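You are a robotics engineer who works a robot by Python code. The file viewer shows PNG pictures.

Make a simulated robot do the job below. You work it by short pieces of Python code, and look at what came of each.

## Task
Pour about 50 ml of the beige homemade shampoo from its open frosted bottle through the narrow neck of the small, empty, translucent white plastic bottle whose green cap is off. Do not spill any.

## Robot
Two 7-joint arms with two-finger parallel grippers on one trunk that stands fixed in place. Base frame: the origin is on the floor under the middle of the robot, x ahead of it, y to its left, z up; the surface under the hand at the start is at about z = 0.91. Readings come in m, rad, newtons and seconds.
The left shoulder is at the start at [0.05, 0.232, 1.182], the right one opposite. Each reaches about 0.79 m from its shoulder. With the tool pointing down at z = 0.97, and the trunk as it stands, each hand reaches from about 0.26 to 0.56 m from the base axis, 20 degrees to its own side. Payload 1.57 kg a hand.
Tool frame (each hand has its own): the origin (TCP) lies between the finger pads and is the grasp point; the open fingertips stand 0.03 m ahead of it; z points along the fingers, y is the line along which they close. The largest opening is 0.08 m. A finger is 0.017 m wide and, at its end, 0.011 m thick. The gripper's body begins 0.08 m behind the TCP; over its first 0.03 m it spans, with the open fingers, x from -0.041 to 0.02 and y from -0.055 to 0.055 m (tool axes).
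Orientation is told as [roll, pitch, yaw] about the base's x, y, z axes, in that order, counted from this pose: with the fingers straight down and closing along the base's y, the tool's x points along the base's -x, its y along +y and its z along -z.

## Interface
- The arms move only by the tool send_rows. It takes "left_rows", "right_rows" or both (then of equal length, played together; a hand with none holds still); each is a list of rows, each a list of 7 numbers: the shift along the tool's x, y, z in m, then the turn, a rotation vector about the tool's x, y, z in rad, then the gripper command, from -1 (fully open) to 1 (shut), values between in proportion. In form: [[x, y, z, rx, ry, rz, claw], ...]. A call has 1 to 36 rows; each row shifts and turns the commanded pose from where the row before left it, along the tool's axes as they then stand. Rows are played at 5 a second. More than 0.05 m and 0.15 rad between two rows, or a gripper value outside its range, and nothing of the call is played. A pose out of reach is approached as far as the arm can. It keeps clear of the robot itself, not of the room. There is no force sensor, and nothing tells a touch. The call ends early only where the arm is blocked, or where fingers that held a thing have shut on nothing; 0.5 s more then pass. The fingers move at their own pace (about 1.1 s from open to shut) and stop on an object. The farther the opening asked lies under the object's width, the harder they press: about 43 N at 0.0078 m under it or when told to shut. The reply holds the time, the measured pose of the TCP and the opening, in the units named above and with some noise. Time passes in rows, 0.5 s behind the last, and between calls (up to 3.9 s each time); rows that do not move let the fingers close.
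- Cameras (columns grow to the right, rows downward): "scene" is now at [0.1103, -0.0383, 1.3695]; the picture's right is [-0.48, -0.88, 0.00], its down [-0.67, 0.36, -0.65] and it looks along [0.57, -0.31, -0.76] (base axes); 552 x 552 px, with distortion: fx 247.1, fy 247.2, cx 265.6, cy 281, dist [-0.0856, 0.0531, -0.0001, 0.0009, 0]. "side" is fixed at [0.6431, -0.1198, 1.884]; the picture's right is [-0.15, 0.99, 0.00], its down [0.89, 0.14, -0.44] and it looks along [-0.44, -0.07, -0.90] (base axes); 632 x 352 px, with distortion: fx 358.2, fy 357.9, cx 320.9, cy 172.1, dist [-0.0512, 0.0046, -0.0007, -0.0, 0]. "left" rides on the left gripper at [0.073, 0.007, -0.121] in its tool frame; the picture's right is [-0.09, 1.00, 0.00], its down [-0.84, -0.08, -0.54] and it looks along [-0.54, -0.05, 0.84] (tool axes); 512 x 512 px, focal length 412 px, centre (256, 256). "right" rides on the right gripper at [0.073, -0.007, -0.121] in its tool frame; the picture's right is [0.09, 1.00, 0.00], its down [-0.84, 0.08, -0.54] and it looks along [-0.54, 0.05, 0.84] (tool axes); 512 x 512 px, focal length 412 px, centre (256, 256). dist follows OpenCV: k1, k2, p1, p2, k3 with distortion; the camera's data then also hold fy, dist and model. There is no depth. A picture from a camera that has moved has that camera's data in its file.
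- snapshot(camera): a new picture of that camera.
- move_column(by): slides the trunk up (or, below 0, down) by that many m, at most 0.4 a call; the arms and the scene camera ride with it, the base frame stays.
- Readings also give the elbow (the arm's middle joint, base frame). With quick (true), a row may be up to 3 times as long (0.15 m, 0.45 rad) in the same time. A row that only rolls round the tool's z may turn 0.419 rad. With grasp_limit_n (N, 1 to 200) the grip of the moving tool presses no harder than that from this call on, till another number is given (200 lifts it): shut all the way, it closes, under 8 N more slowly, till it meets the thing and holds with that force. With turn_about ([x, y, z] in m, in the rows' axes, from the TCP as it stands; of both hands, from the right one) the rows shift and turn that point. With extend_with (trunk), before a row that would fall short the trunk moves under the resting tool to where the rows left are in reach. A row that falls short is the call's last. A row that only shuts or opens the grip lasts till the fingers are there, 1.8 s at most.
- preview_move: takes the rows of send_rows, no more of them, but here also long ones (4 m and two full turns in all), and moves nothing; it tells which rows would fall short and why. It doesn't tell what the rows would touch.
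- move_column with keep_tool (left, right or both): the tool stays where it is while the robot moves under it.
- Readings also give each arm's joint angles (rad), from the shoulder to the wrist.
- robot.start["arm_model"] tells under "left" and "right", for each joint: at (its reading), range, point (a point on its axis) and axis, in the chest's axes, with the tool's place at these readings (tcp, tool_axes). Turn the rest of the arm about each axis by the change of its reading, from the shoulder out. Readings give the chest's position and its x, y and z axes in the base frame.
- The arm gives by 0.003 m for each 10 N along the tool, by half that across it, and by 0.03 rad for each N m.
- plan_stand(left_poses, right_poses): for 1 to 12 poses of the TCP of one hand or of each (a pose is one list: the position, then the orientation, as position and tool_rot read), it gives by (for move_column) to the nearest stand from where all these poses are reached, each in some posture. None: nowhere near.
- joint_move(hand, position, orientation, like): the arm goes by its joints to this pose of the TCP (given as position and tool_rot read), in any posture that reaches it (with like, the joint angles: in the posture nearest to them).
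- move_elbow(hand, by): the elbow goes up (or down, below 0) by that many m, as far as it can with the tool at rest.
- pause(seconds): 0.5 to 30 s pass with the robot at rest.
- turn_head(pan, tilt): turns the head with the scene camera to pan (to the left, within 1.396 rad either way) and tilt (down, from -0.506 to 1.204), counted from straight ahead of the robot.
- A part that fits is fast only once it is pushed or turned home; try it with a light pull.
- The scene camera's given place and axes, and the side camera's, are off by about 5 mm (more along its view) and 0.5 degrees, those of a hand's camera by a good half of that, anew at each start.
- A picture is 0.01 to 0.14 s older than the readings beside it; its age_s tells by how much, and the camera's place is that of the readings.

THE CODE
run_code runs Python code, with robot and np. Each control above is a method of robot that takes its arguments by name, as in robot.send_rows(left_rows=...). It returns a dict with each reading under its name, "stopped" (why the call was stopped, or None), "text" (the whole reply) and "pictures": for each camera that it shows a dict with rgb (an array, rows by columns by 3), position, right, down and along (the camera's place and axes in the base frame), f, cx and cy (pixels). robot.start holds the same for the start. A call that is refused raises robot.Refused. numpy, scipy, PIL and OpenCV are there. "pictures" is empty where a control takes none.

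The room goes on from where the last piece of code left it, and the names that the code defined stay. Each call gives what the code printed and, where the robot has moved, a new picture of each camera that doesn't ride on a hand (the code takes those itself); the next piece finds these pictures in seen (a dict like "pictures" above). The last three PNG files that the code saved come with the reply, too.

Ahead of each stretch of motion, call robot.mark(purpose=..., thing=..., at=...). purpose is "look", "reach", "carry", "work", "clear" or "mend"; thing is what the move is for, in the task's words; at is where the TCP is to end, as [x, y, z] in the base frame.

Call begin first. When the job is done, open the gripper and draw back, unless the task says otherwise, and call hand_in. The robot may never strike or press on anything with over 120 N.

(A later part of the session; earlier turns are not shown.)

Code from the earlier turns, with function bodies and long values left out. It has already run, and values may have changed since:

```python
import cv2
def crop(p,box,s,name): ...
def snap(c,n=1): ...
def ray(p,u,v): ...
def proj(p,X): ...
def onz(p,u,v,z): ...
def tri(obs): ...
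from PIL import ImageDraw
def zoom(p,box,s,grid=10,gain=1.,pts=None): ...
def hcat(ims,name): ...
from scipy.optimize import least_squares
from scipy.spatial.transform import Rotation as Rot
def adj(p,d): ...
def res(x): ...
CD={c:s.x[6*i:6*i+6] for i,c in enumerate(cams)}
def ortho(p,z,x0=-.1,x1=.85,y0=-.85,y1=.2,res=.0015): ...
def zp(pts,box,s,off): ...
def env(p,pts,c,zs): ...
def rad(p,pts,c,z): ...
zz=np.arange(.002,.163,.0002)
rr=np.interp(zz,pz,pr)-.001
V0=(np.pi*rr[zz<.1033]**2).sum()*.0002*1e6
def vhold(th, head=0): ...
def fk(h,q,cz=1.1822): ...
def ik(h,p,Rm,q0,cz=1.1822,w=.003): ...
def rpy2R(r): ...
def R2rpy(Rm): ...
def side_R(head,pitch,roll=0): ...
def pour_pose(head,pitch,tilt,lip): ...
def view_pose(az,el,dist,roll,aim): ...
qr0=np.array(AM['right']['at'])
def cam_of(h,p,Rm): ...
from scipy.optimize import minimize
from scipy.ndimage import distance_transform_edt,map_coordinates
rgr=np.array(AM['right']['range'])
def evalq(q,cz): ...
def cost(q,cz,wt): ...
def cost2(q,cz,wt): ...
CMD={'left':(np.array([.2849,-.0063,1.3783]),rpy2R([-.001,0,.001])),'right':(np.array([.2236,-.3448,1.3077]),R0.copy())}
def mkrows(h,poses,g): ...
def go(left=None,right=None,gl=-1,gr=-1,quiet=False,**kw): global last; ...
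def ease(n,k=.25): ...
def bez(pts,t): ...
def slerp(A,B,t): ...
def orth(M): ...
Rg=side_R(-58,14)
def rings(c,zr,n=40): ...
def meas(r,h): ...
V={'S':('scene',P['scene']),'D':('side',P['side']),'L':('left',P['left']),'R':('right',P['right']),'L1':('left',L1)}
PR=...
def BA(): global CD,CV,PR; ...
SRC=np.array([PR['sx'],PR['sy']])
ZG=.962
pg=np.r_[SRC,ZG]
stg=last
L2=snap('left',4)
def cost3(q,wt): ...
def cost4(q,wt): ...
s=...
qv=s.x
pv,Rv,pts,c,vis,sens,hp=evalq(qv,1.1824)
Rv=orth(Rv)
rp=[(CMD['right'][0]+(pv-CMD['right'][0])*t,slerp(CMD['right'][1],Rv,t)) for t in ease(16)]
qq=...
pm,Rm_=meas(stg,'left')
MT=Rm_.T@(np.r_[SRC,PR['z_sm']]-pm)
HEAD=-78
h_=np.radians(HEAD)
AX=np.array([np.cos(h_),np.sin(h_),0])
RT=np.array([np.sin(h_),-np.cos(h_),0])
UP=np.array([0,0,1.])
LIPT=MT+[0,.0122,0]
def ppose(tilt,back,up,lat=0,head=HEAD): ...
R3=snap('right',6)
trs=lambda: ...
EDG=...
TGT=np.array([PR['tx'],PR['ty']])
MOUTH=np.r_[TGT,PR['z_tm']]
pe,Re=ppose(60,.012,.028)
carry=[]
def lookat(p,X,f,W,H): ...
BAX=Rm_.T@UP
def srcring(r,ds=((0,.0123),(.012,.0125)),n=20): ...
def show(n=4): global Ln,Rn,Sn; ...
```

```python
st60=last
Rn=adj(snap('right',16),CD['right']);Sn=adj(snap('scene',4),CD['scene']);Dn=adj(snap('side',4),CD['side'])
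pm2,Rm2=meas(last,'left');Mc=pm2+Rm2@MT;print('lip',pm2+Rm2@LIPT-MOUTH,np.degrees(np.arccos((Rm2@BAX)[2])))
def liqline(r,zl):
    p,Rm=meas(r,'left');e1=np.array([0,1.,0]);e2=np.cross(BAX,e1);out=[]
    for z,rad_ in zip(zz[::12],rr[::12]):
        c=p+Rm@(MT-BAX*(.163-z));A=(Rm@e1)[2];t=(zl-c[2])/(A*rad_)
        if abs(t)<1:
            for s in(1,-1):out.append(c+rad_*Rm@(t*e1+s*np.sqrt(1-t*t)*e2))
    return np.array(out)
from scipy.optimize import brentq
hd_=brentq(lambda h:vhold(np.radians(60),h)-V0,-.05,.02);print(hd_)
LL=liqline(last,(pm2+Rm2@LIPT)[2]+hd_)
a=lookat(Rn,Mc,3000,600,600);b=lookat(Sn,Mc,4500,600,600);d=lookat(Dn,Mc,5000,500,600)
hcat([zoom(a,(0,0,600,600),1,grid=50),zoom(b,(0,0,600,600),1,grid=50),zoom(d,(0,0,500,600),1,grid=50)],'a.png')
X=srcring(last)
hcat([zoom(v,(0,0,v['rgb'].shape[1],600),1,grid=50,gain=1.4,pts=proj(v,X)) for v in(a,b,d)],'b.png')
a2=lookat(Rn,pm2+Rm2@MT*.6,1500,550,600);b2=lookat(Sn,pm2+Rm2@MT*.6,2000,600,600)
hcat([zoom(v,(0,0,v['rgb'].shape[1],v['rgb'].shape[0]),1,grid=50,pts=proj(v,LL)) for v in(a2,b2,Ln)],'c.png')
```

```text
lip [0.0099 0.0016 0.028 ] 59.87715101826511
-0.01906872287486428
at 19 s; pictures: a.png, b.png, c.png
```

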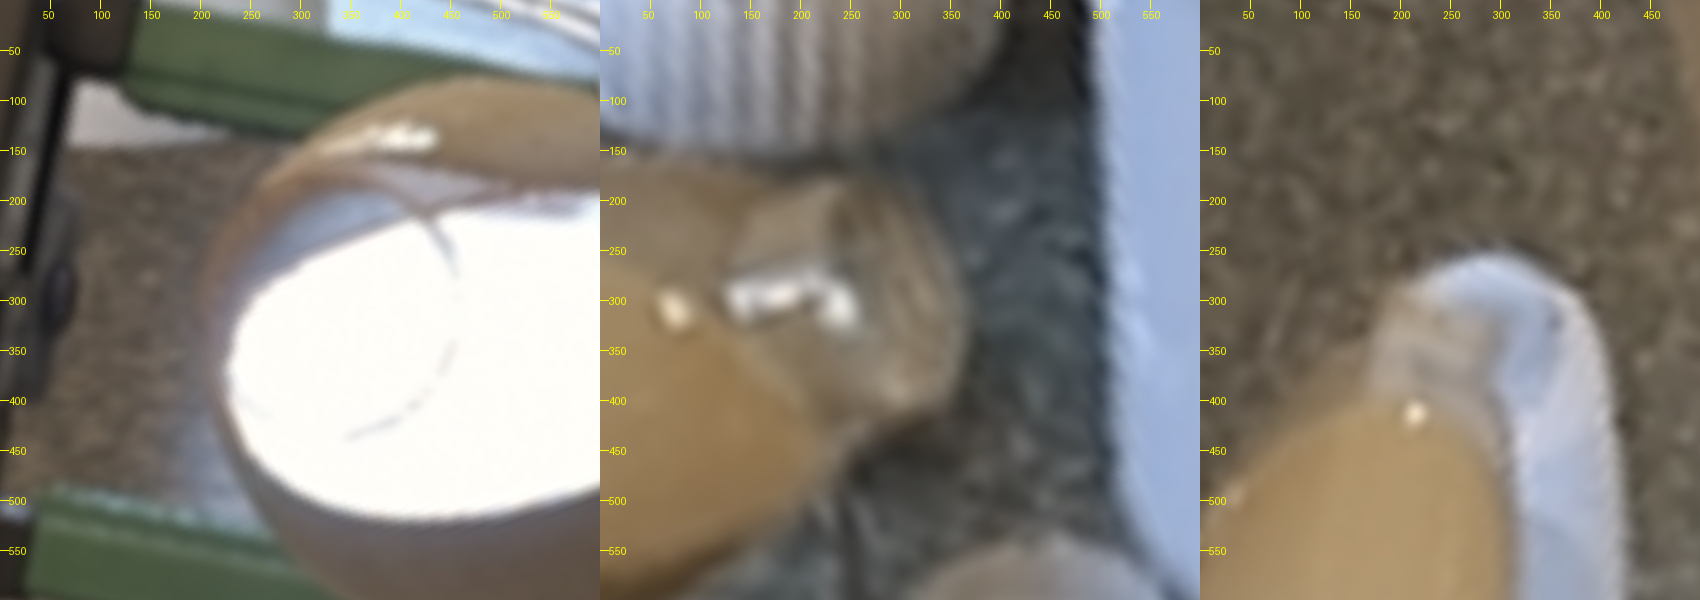

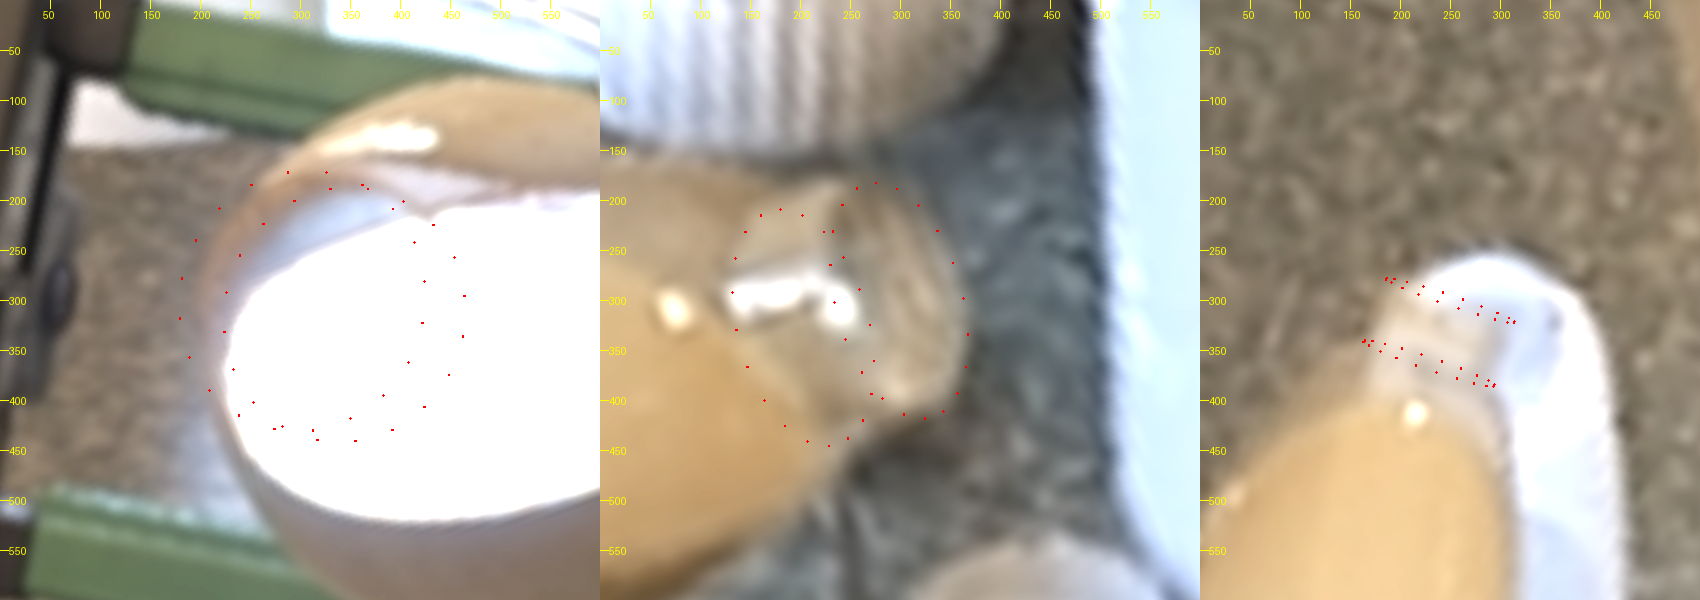

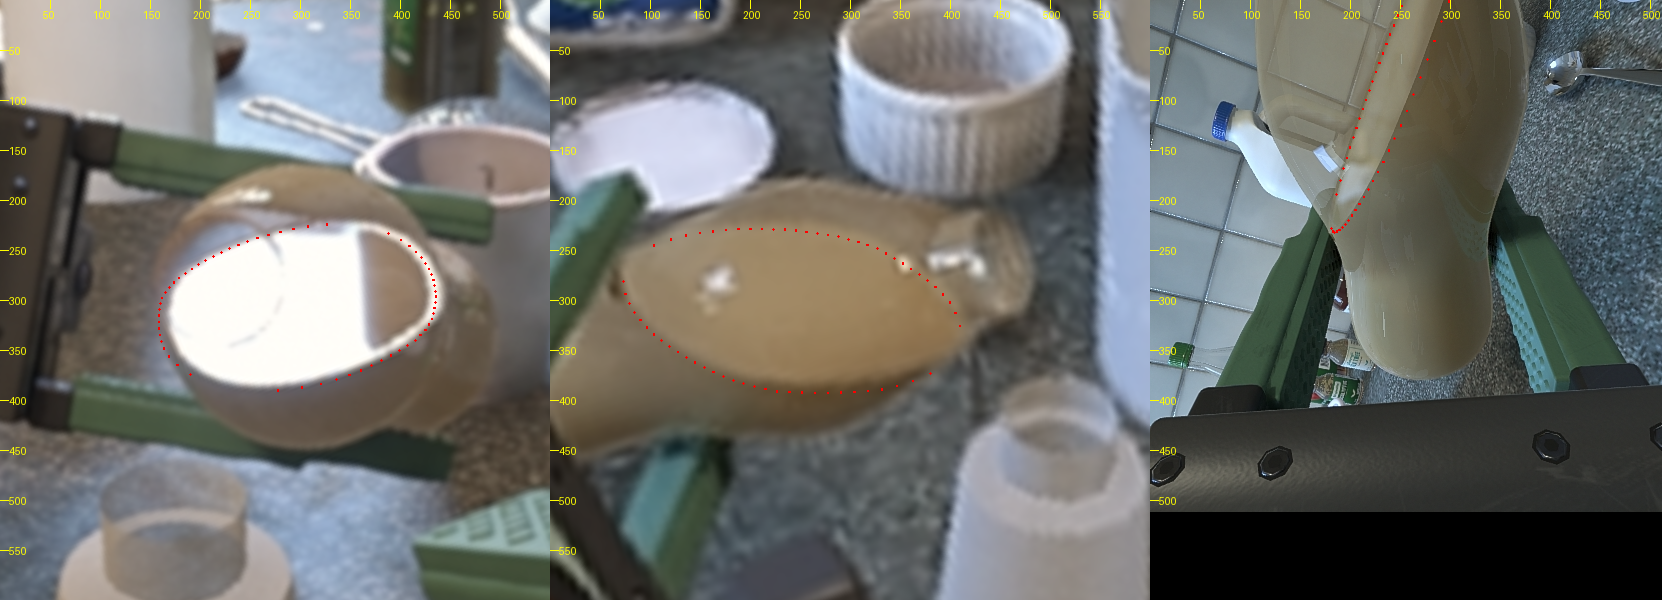

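```python
BACK,UPH,LAT=.005,.009,-.001
robot.mark(purpose='work',thing='pour shampoo into the small white plastic bottle',at=[float(x) for x in ppose(81,BACK,UPH,LAT)[0]])
ps=[ppose(60+13*t,.012+(BACK-.012)*min(1,1.3*t),.028+(UPH-.028)*t,LAT*t) for t in ease(10,.35)]
go(left=ps,gl=1);TILT=73
def status(r=None):
    r=r or last;p,Rm=meas(r,'left');d=p+Rm@LIPT-MOUTH
    return 't %.1f tilt %.2f lip fwd %.1f lat %.1f up %.1f'%(r['time'],np.degrees(np.arccos((Rm@BAX)[2])),d@RT*1e3,d@AX*1e3,d[2]*1e3)
print(status())
va,vb=show()
```

```text
time: 21.4
left_position: [0.3944, -0.3278, 1.0335]
left_tool_rot: [-1.498, 0.291, 0.467]
left_grip_width: 0.0505
left_joint angles: [1.522, -0.309, -1.974, 1.407, -0.401, -0.661, -2.286]
left_elbow: [0.323, 0.1242, 1.1556]
right_position: [0.2127, -0.4434, 1.1597]
right_tool_rot: [1.03, -0.105, -0.541]
right_grip_width: 0.0798
right_joint angles: [1.709, 2.271, -1.292, 1.873, -0.541, 1.611, -2.827]
right_elbow: [-0.1263, -0.4738, 1.1574]
left joints allow a turn about the tool's z of: [1.047, -2.094]
trunk travel left (down, up): [-0.346, 0.097]
chest position: [0.0003, 0.001, 1.1754]
chest axes: [[1.0, 0.0, -0.0002], [0.0, 1.0, 0.0001], [0.0002, -0.0001, 1.0]]
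head pan, tilt: [-0.499, 0.859]
left err [-0.0013 -0.0002  0.0011] [-0.0024  0.0026  0.0028]
right err [ 0.0012 -0.     -0.0003] [ 0.0034 -0.0021 -0.0015]
t 21.4 tilt 72.70 lip fwd -3.8 lat -0.8 up 10.5
at 22 s; pictures: scene, side, a.png, b.png, c.png
```

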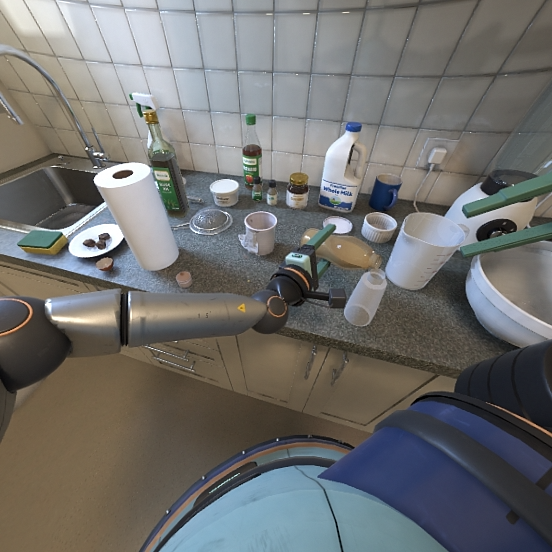

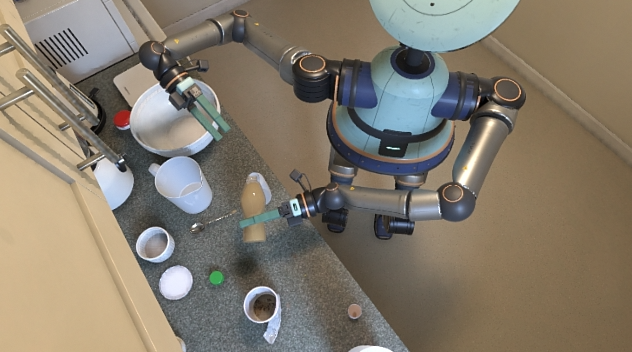

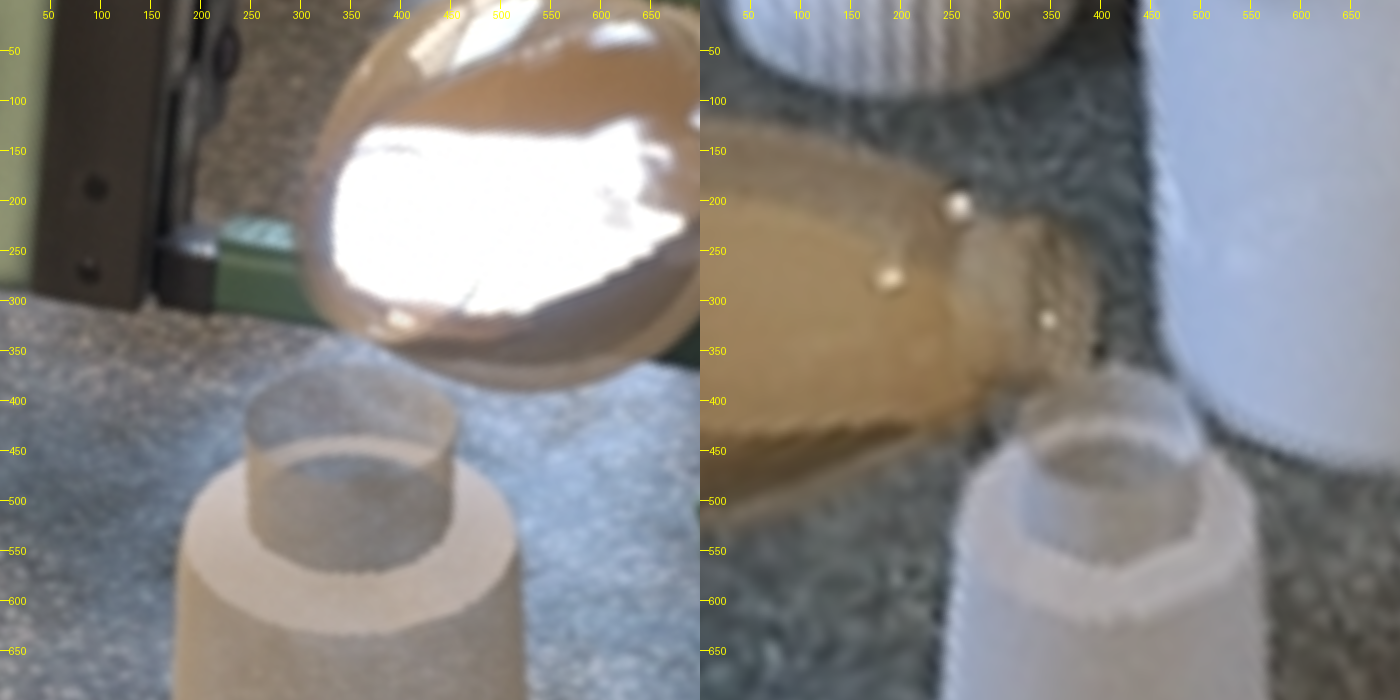

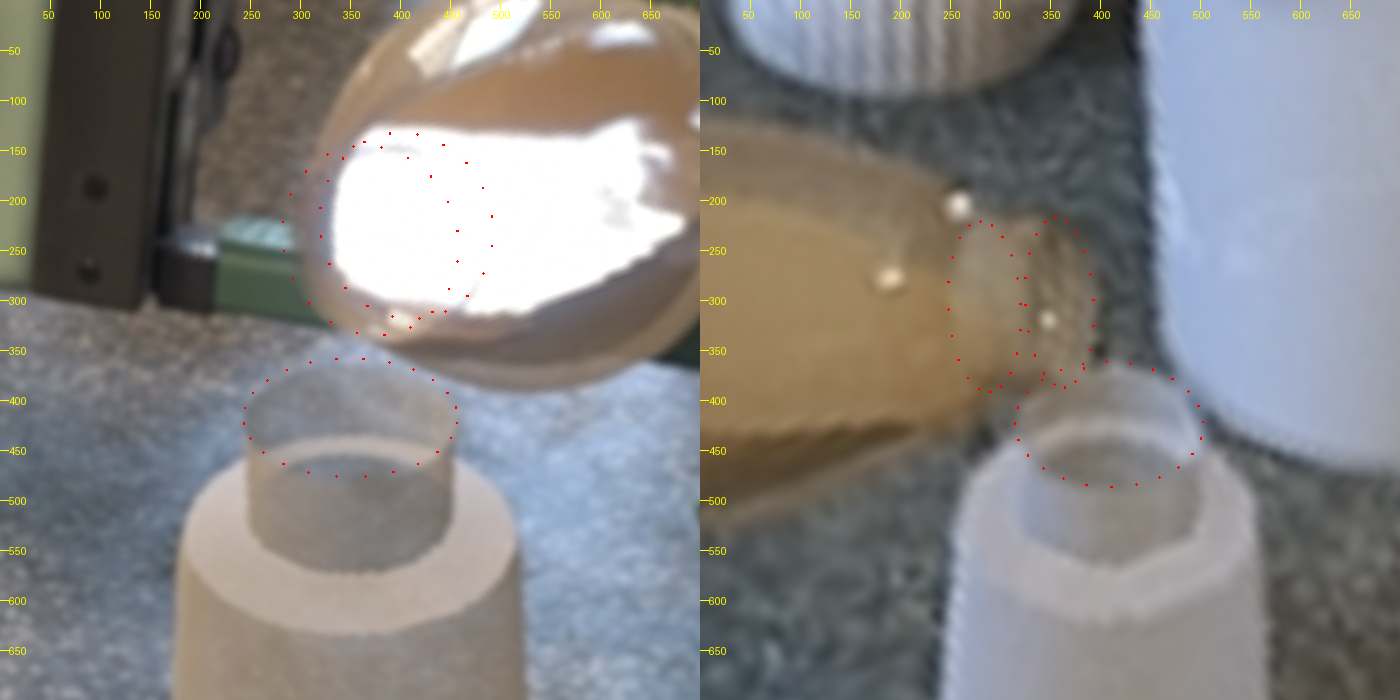

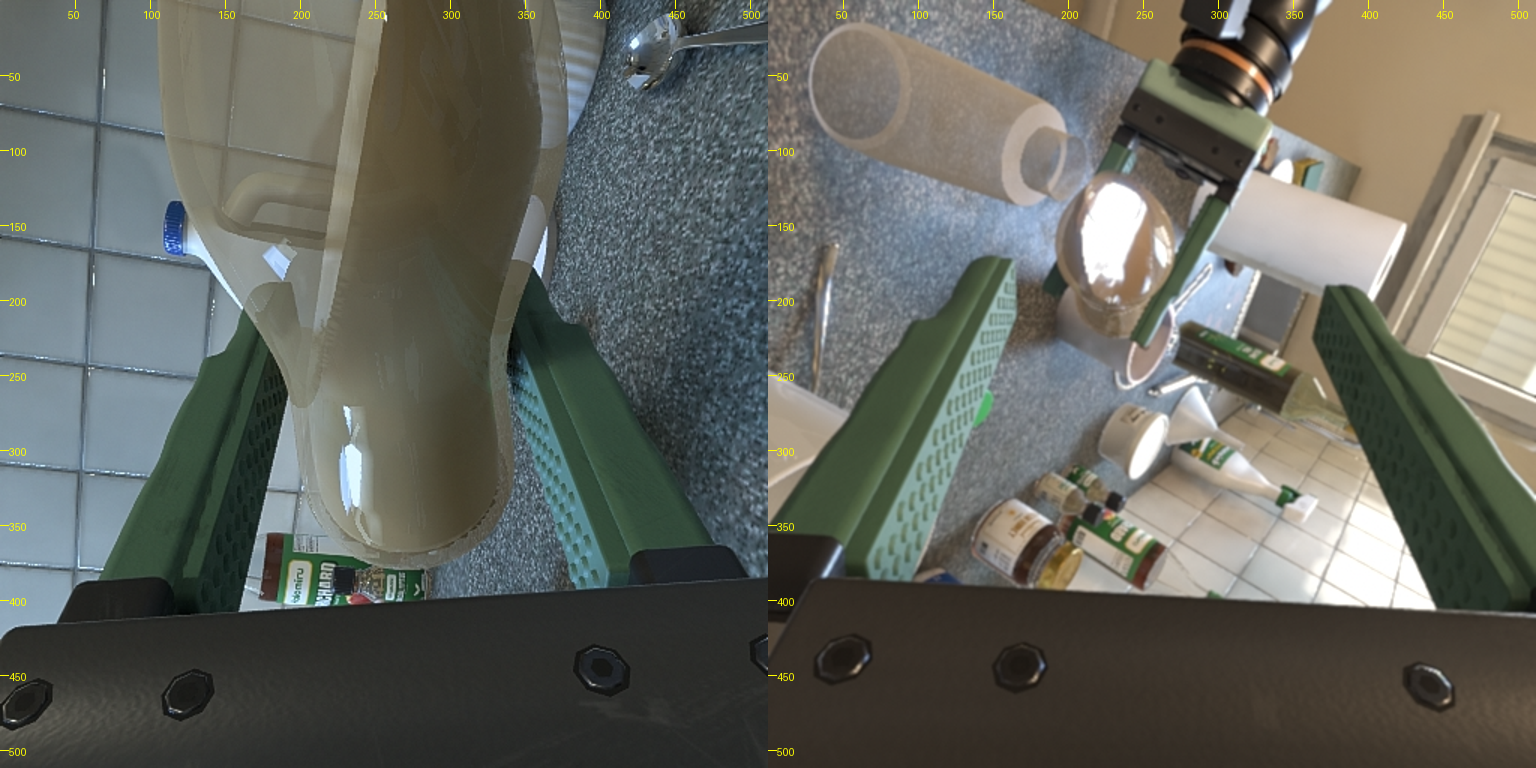

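```python
REF=adj(snap('right',8),CD['right']);SREF=adj(snap('scene',2),CD['scene'])
LAT=-.0018;UPH=.008
def tview(p,f=1100):return lookat(p,np.r_[TGT,.995],f,260,560)
def ticks(p,r=.0285):
    d=TGT-p['position'][:2];d/=np.linalg.norm(d)
    return np.array([np.r_[TGT+s*r*d,PR['z_tb']+h] for h in(0,.005,.01,.015,.02,.025) for s in(1,)])
LOG=[]
def rec():
    p=adj(snap('right',1),CD['right']);LOG.append((last['time'],TILT,p));print(status());return p
def strip(n,name='c.png'):
    ims=[]
    for t,a,p in LOG[-n:]:
        v=tview(p);im=zoom(v,(0,0,260,560),1.2,grid=0,pts=proj(v,ticks(p)));ImageDraw.Draw(im).text((5,5),'%.1f s %.1f deg'%(t,a),fill='yellow');ims.append(im)
    hcat(ims,name)
def tilt_to(a,n):
    global TILT
    go(left=[ppose(TILT+(a-TILT)*t,BACK,UPH,LAT) for t in (np.arange(n)+1)/n],gl=1,quiet=True);TILT=a
tilt_to(79,10);rec()
last=robot.pause(seconds=.7);rec()
va,vb=show(1);strip(2)
```

```text
t 24.2 tilt 78.85 lip fwd -5.7 lat -1.8 up 6.1
t 25.5 tilt 78.74 lip fwd -5.8 lat -1.8 up 6.5
at 27 s; pictures: scene, side, a.png, b.png, c.png
```

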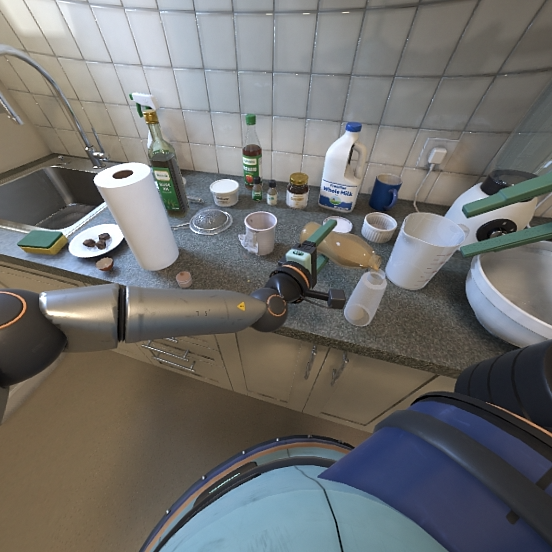

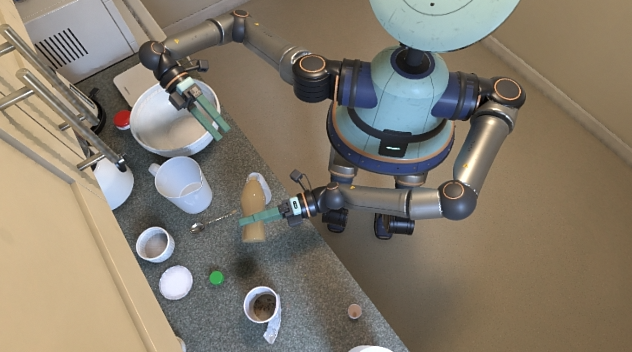

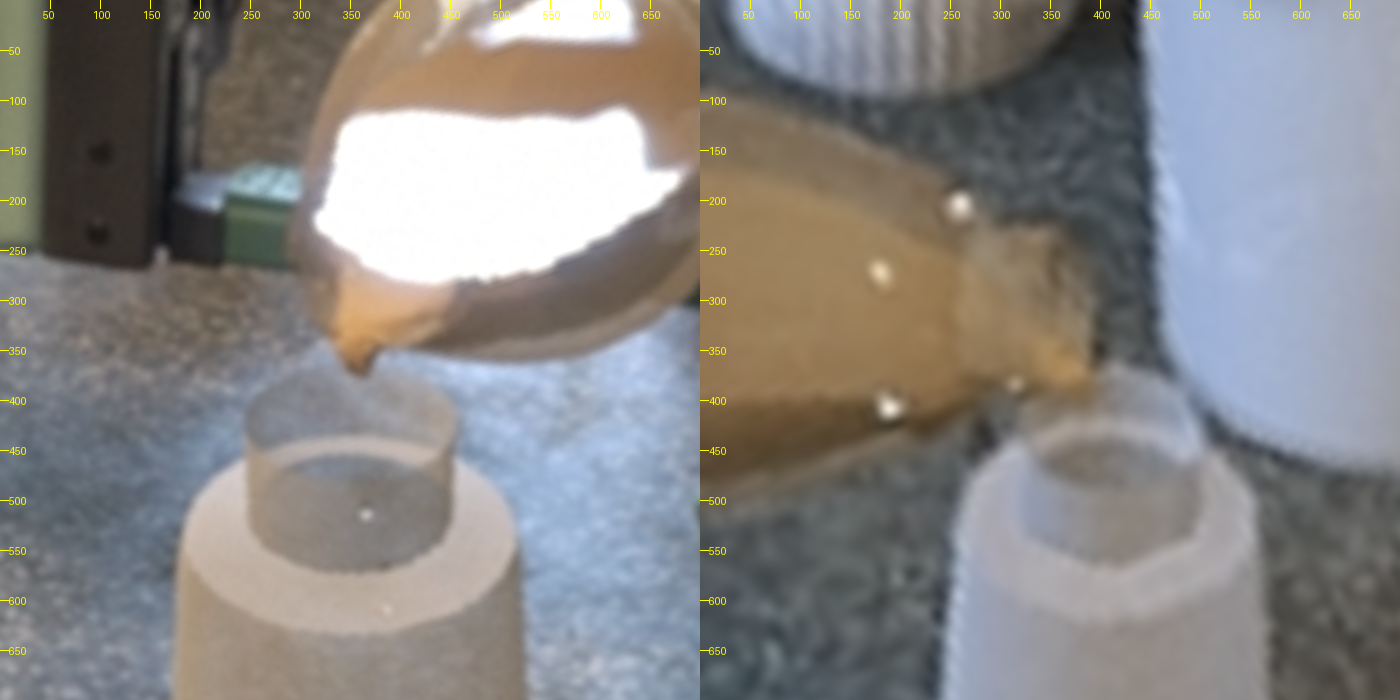

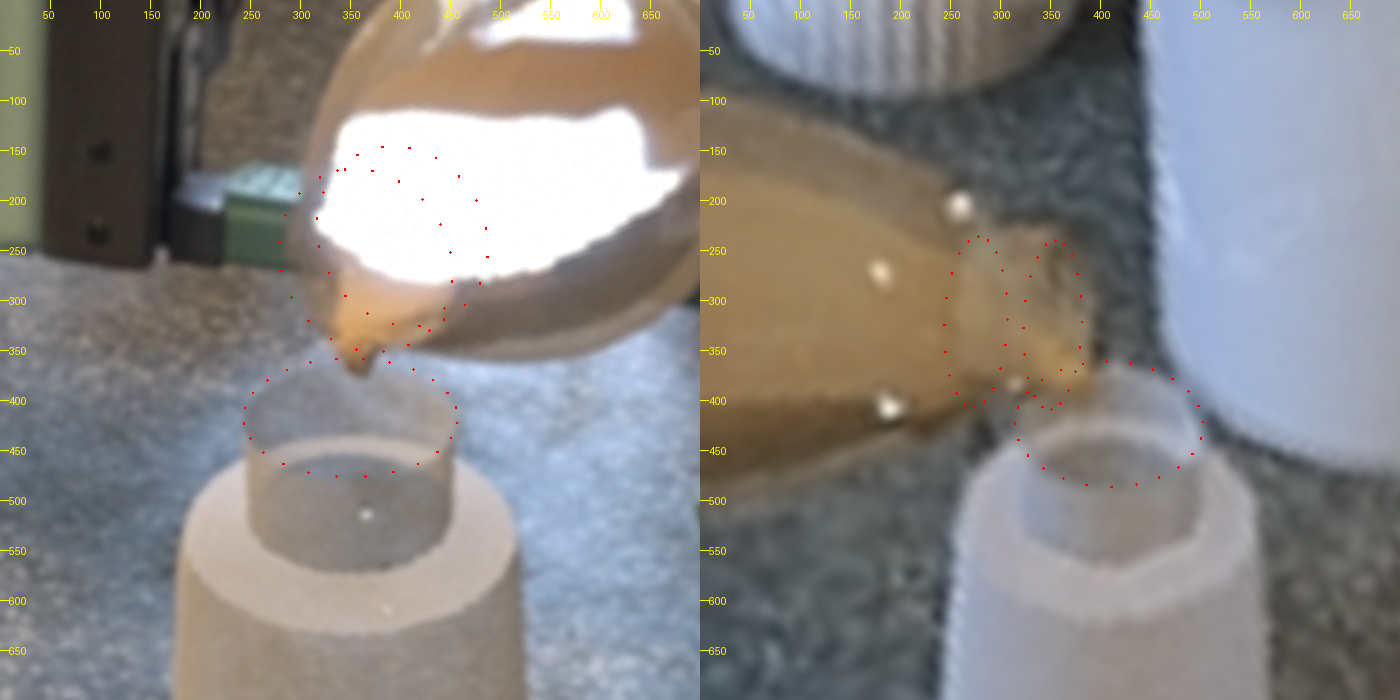

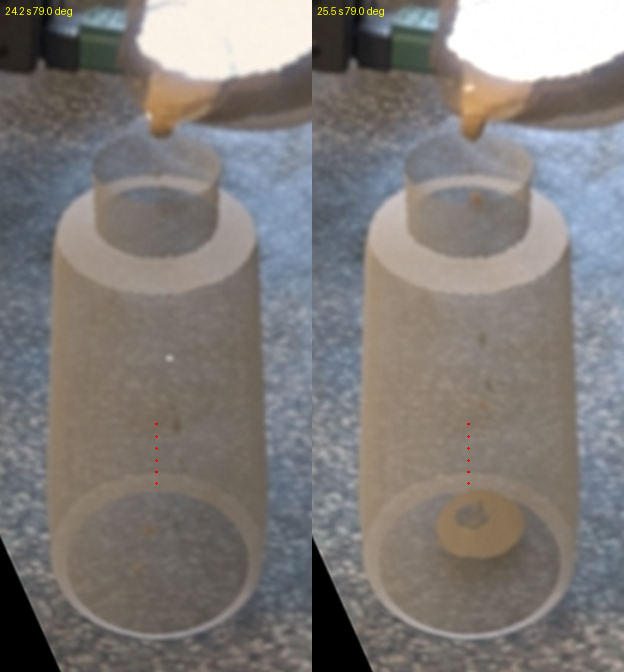

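```python
rec()
BACK=.004
tilt_to(81.5,5);rec()
va,vb=show(1)
last=robot.pause(seconds=.7);rec()
strip(3)
```

```text
t 25.5 tilt 78.74 lip fwd -5.8 lat -1.8 up 6.5
t 33.2 tilt 81.25 lip fwd -5.1 lat -1.2 up 7.4
t 37.5 tilt 81.25 lip fwd -5.1 lat -1.2 up 7.2
at 38 s; pictures: scene, side, a.png, b.png, c.png
```

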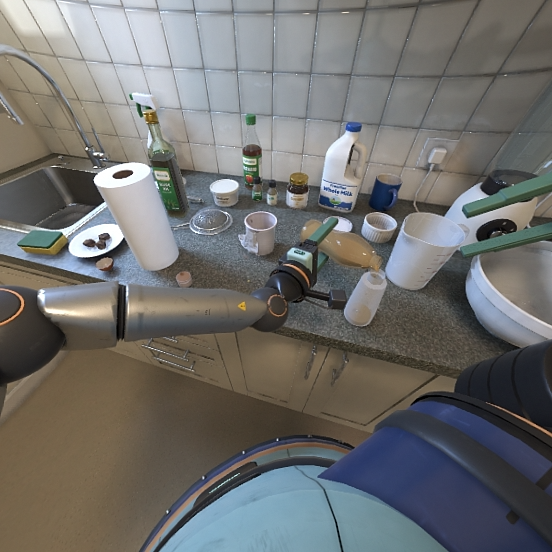

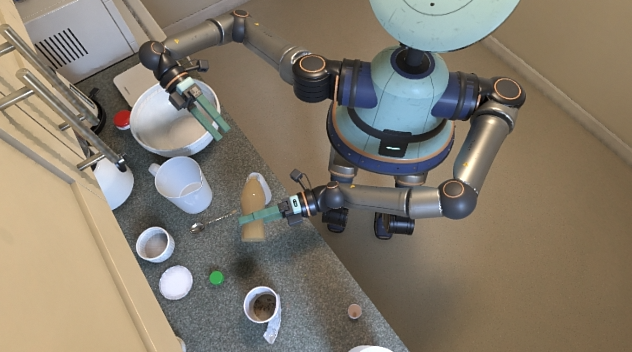

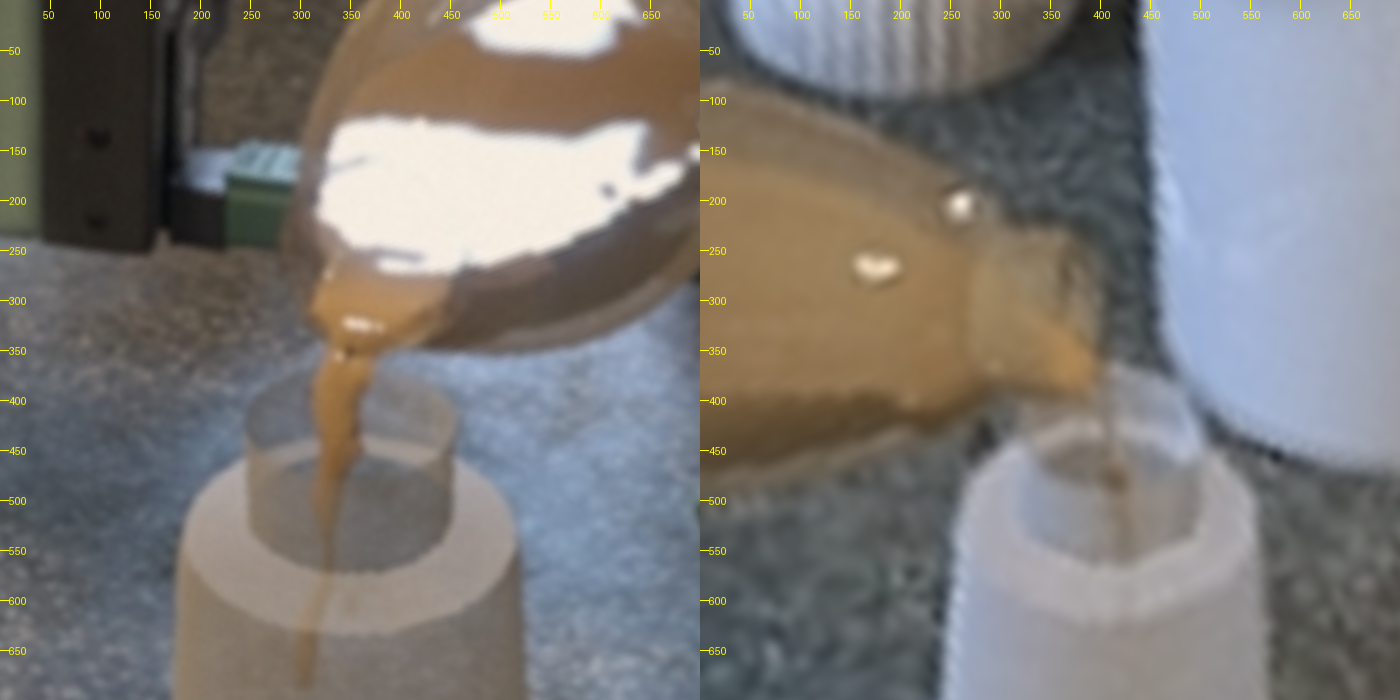

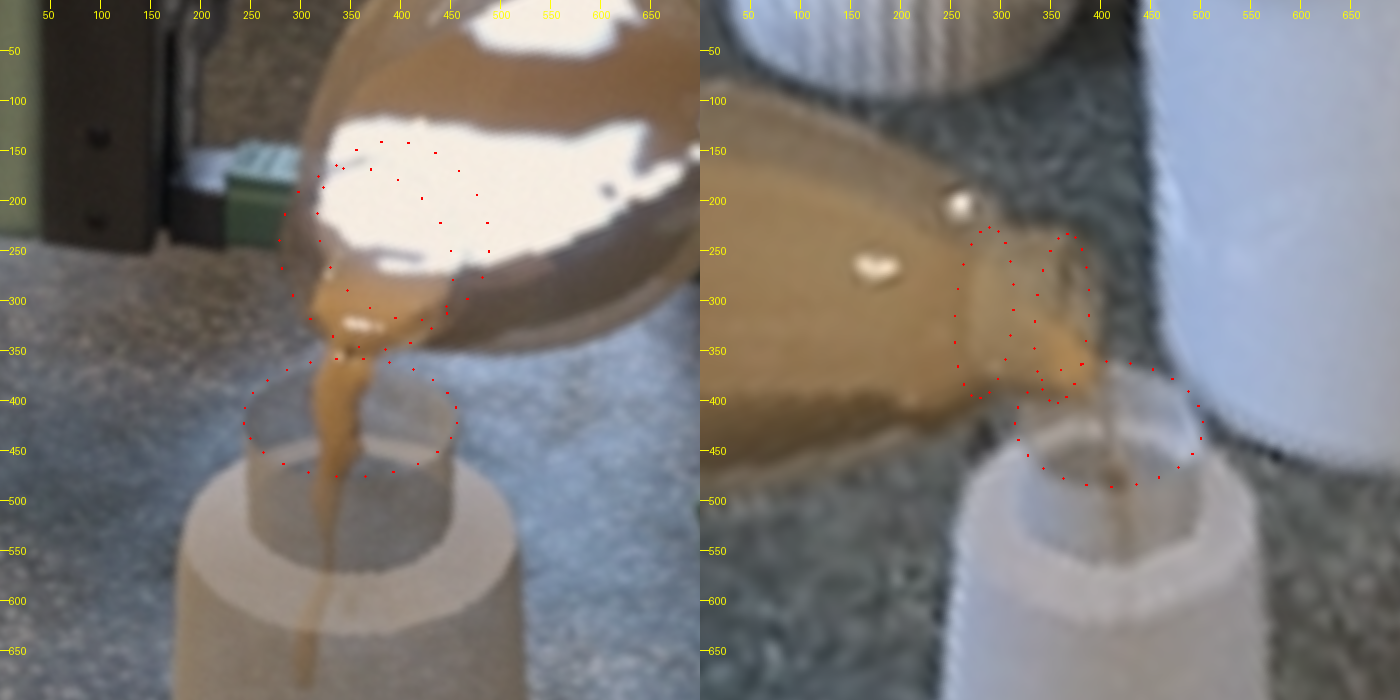

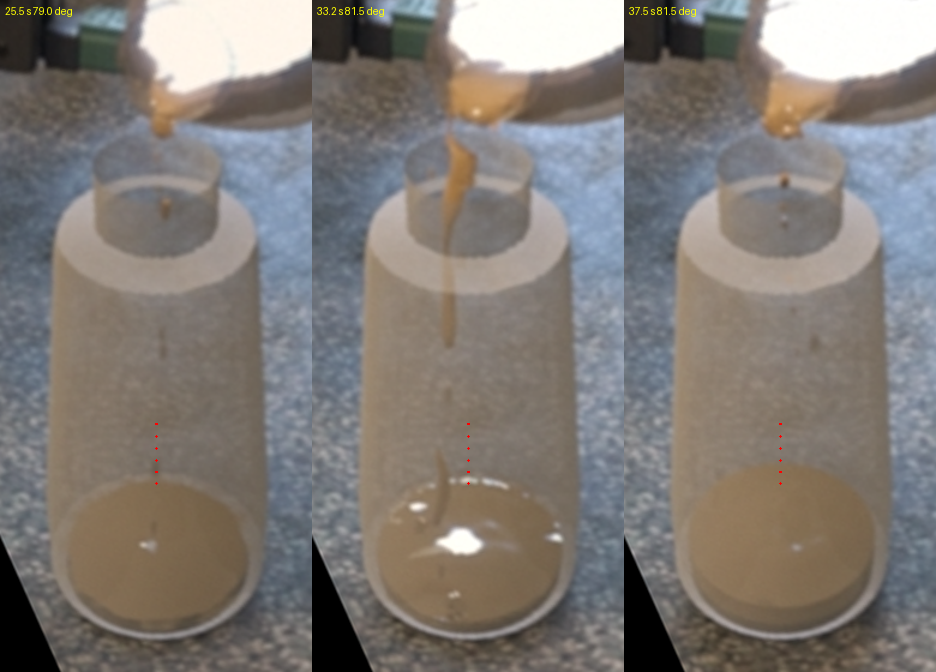

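```python
def bview(p):return lookat(p,np.r_[TGT,.925],2800,520,520)
def levelpic(name='a.png',n=2):
    global Rn,Sn
    Rn=adj(snap('right',n),CD['right']);Sn=adj(snap('scene',1),CD['scene'])
    a=bview(Rn);b=lookat(Sn,np.r_[TGT,.925],4200,520,520)
    def en(v):
        x=v['rgb'].astype(float);m=x.mean();return np.clip((x-m)*2+128,0,255).astype(np.uint8)
    hcat([zoom(en(v),(0,0,520,520),1,grid=50) for v in(a,b,bview(REF))],name);return a,b
a,b=levelpic()
def chroma(v):
    x=cv2.GaussianBlur(v.astype(np.float32),(0,0),1);return (x[...,0]-x[...,2])/(x.sum(2)+1)
hs=np.arange(-.002,.04,.0005)
def prof(p,r=.027):
    d=TGT-p['position'][:2];a0=np.arctan2(d[1],d[0]);an=a0+np.linspace(-.7,.7,41)
    X=np.array([[TGT[0]+r*np.cos(t),TGT[1]+r*np.sin(t),PR['z_tb']+h] for h in hs for t in an]);uv=proj(p,X)
    return np.median(map_coordinates(chroma(p['rgb']),[uv[:,1],uv[:,0]],order=1).reshape(len(hs),-1),axis=1)
pref=prof(REF)
def level(p):
    y=prof(p)-pref;hi=y[:4].mean();lo=y[-10:].mean();i=np.argmax(y<(hi+lo)/2);return 1e3*np.interp((hi+lo)/2,[y[i],y[i-1]],[hs[i],hs[i-1]])
print([round(level(p),1) for _,_,p in LOG[2:]],level(Rn));print(np.round(prof(Rn)-pref,3)[::2])
```

```text
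[np.float64(1.7), np.float64(0.9), np.float64(10.2)] 11.898499724873886
[0.103 0.092 0.083 0.078 0.077 0.077 0.079 0.081 0.083 0.085 0.087 0.086 0.079 0.065 0.046 0.027 0.015 0.006 0.004 0.002 0.002 0.001 0.001 0.002
 0.002 0.    0.    0.    0.    0.    0.    0.001 0.    0.    0.    0.001 0.    0.001 0.    0.001 0.001 0.001]
at 43 s; pictures: a.png
```

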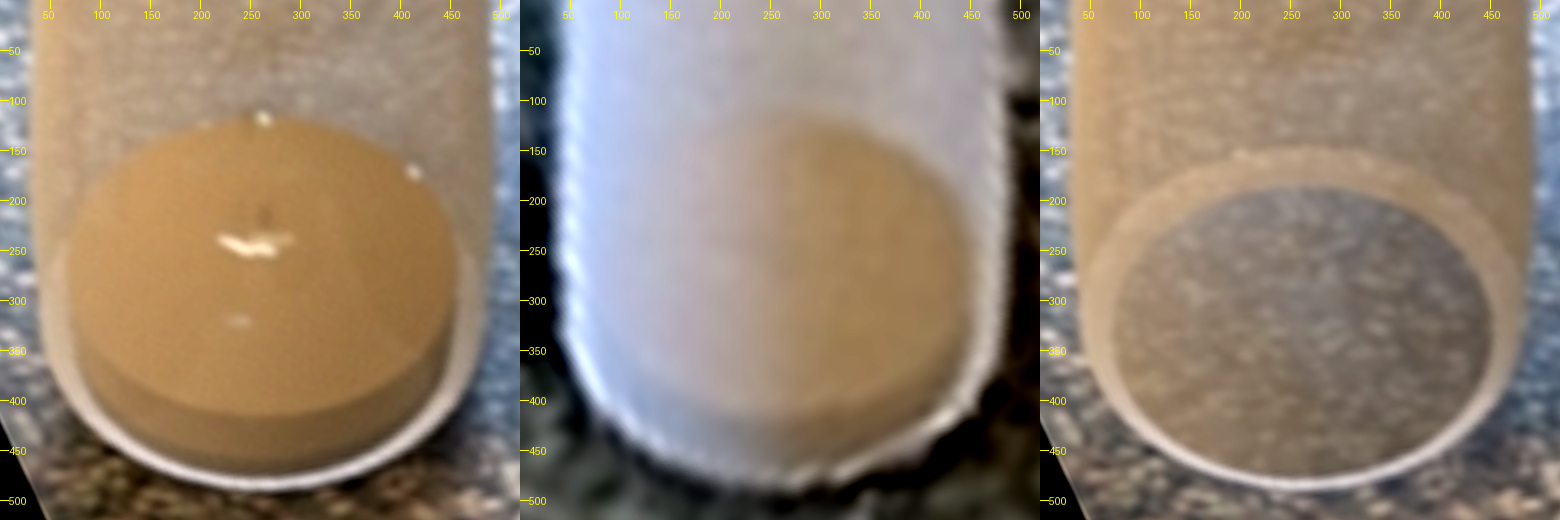

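```python
def fitcirc(views,z0=.925):
    def f(x):
        r=[]
        for v,pts in views:r+=[np.linalg.norm(onz(v,u,w,x[0])[:2]-TGT)-x[1] for u,w in pts]
        return np.array(r)*1e3
    s=least_squares(f,[z0,.026],x_scale=.001);return s.x,s.fun.round(1)
print('surface',fitcirc([(a,[(67,270),(459,270),(260,116),(260,418)])]))
print('empty bottom',fitcirc([(bview(REF),[(73,330),(454,330),(262,186),(262,478)])]),'chamfer',fitcirc([(bview(REF),[(42,320),(484,320),(262,146)])]))
print('liquid bottom front',[np.linalg.norm(onz(a,260,468,z)[:2]-TGT) for z in(.911,.912,.913,.914,.915)])
L81=adj(snap('left',2),CD['left']);a,b=levelpic('b.png');print(level(Rn))
zoom(L81,(90,0,400,400),2.6,grid=20,gain=1.5).save('a.png')
```

```text
surface (array([0.925 , 0.0259]), array([-0.6,  0.2,  0.2,  0.2]))
empty bottom (array([0.9114, 0.0256]), array([-0.3,  0.6, -0.1, -0.1])) chamfer (array([0.9152, 0.0296]), array([-0.4,  0.4, -0. ]))
liquid bottom front [np.float64(0.02357750944794096), np.float64(0.02431392024728949), np.float64(0.025050331046637956), np.float64(0.025786741845986533), np.float64(0.02652315264533503)]
17.26831804835363
at 49 s; pictures: b.png, a.png
```

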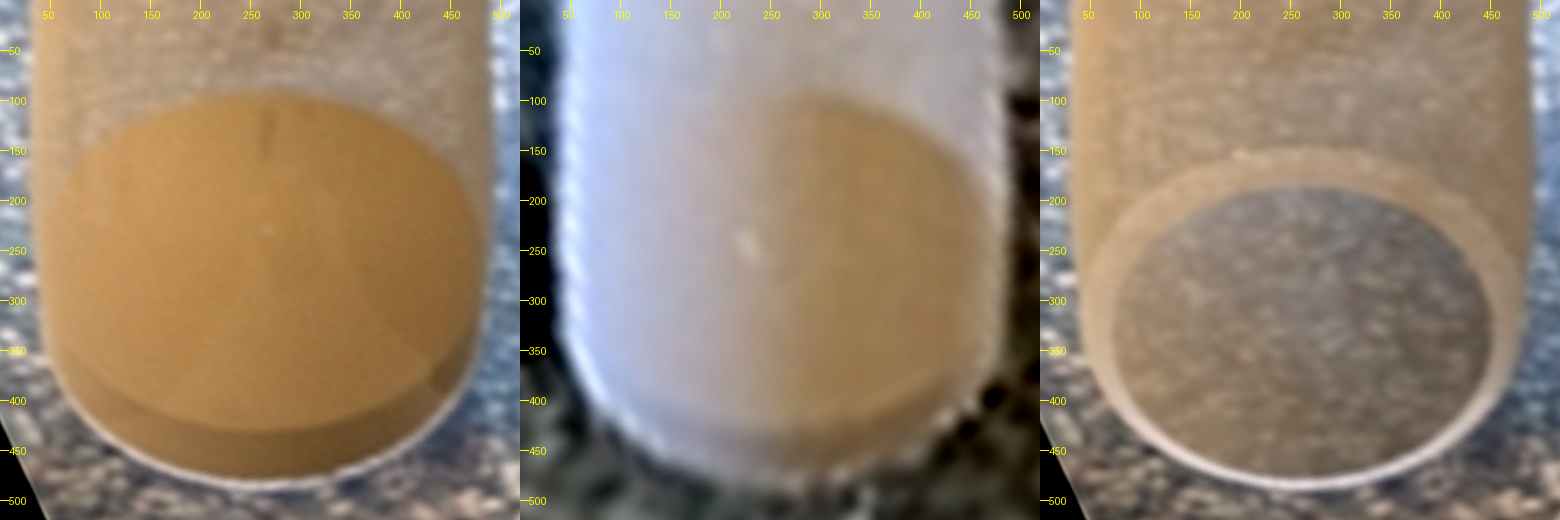

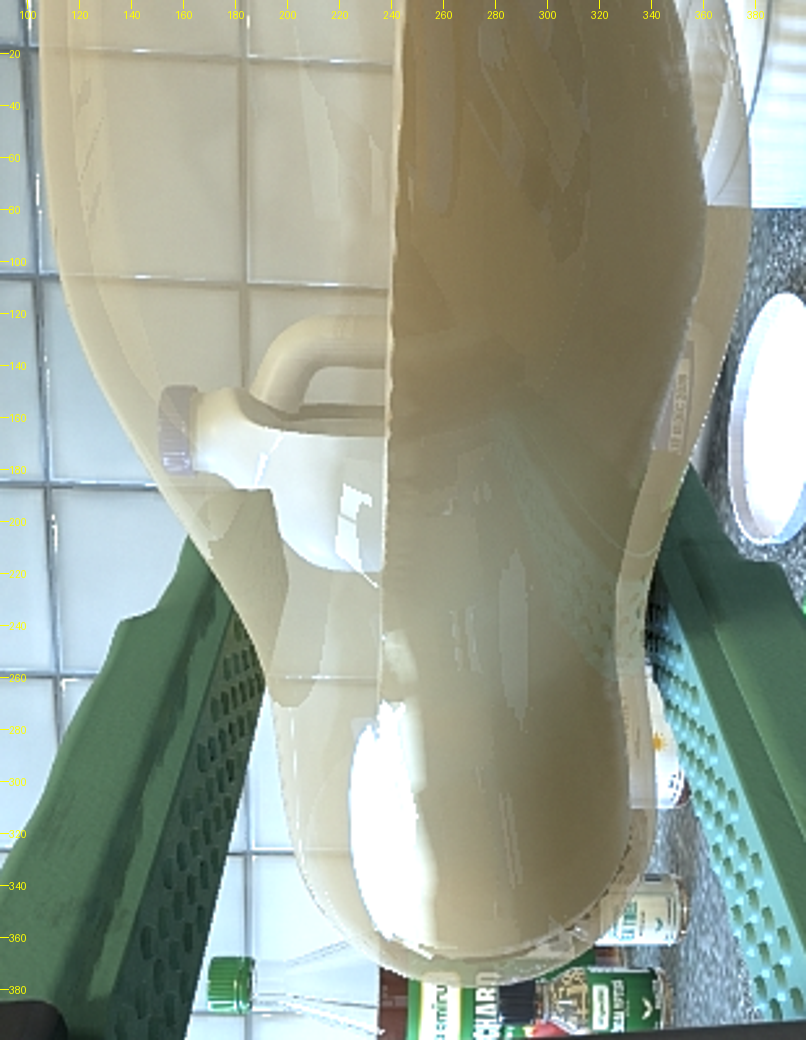

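```python
a,b=levelpic('c.png',3);print(level(Rn));Rrest=Rn
def enh(x,k=2.5):
    x=(x['rgb'] if isinstance(x,dict) else x).astype(float);return np.clip((x-x.mean())*k+128,0,255).astype(np.uint8)
def ez(p,box,s,k=2.5):
    x=p['rgb'].astype(float);m=x[box[1]:box[3],box[0]:box[2]].mean();return zoom(np.clip((x-m)*k+128,0,255).astype(np.uint8),box,s,grid=20)
hcat([ez(L2,(90,0,170,180),4.5),ez(L2,(320,0,400,180),4.5),ez(L81,(90,0,170,180),4.5),ez(L81,(320,0,400,180),4.5)],'a.png')
v1=lookat(REF,MOUTH-[0,0,.015],3500,640,640);v2=lookat(Rn,MOUTH+[0.005,0,.012],3500,560,640)
hcat([zoom(enh(v1,2),(0,0,640,640),1,grid=50),zoom(v2,(0,0,560,640),1,grid=50),ez(L2,(180,280,360,400),3)],'b.png')
```

```text
17.44081534659041
at 50 s; pictures: c.png, a.png, b.png
```

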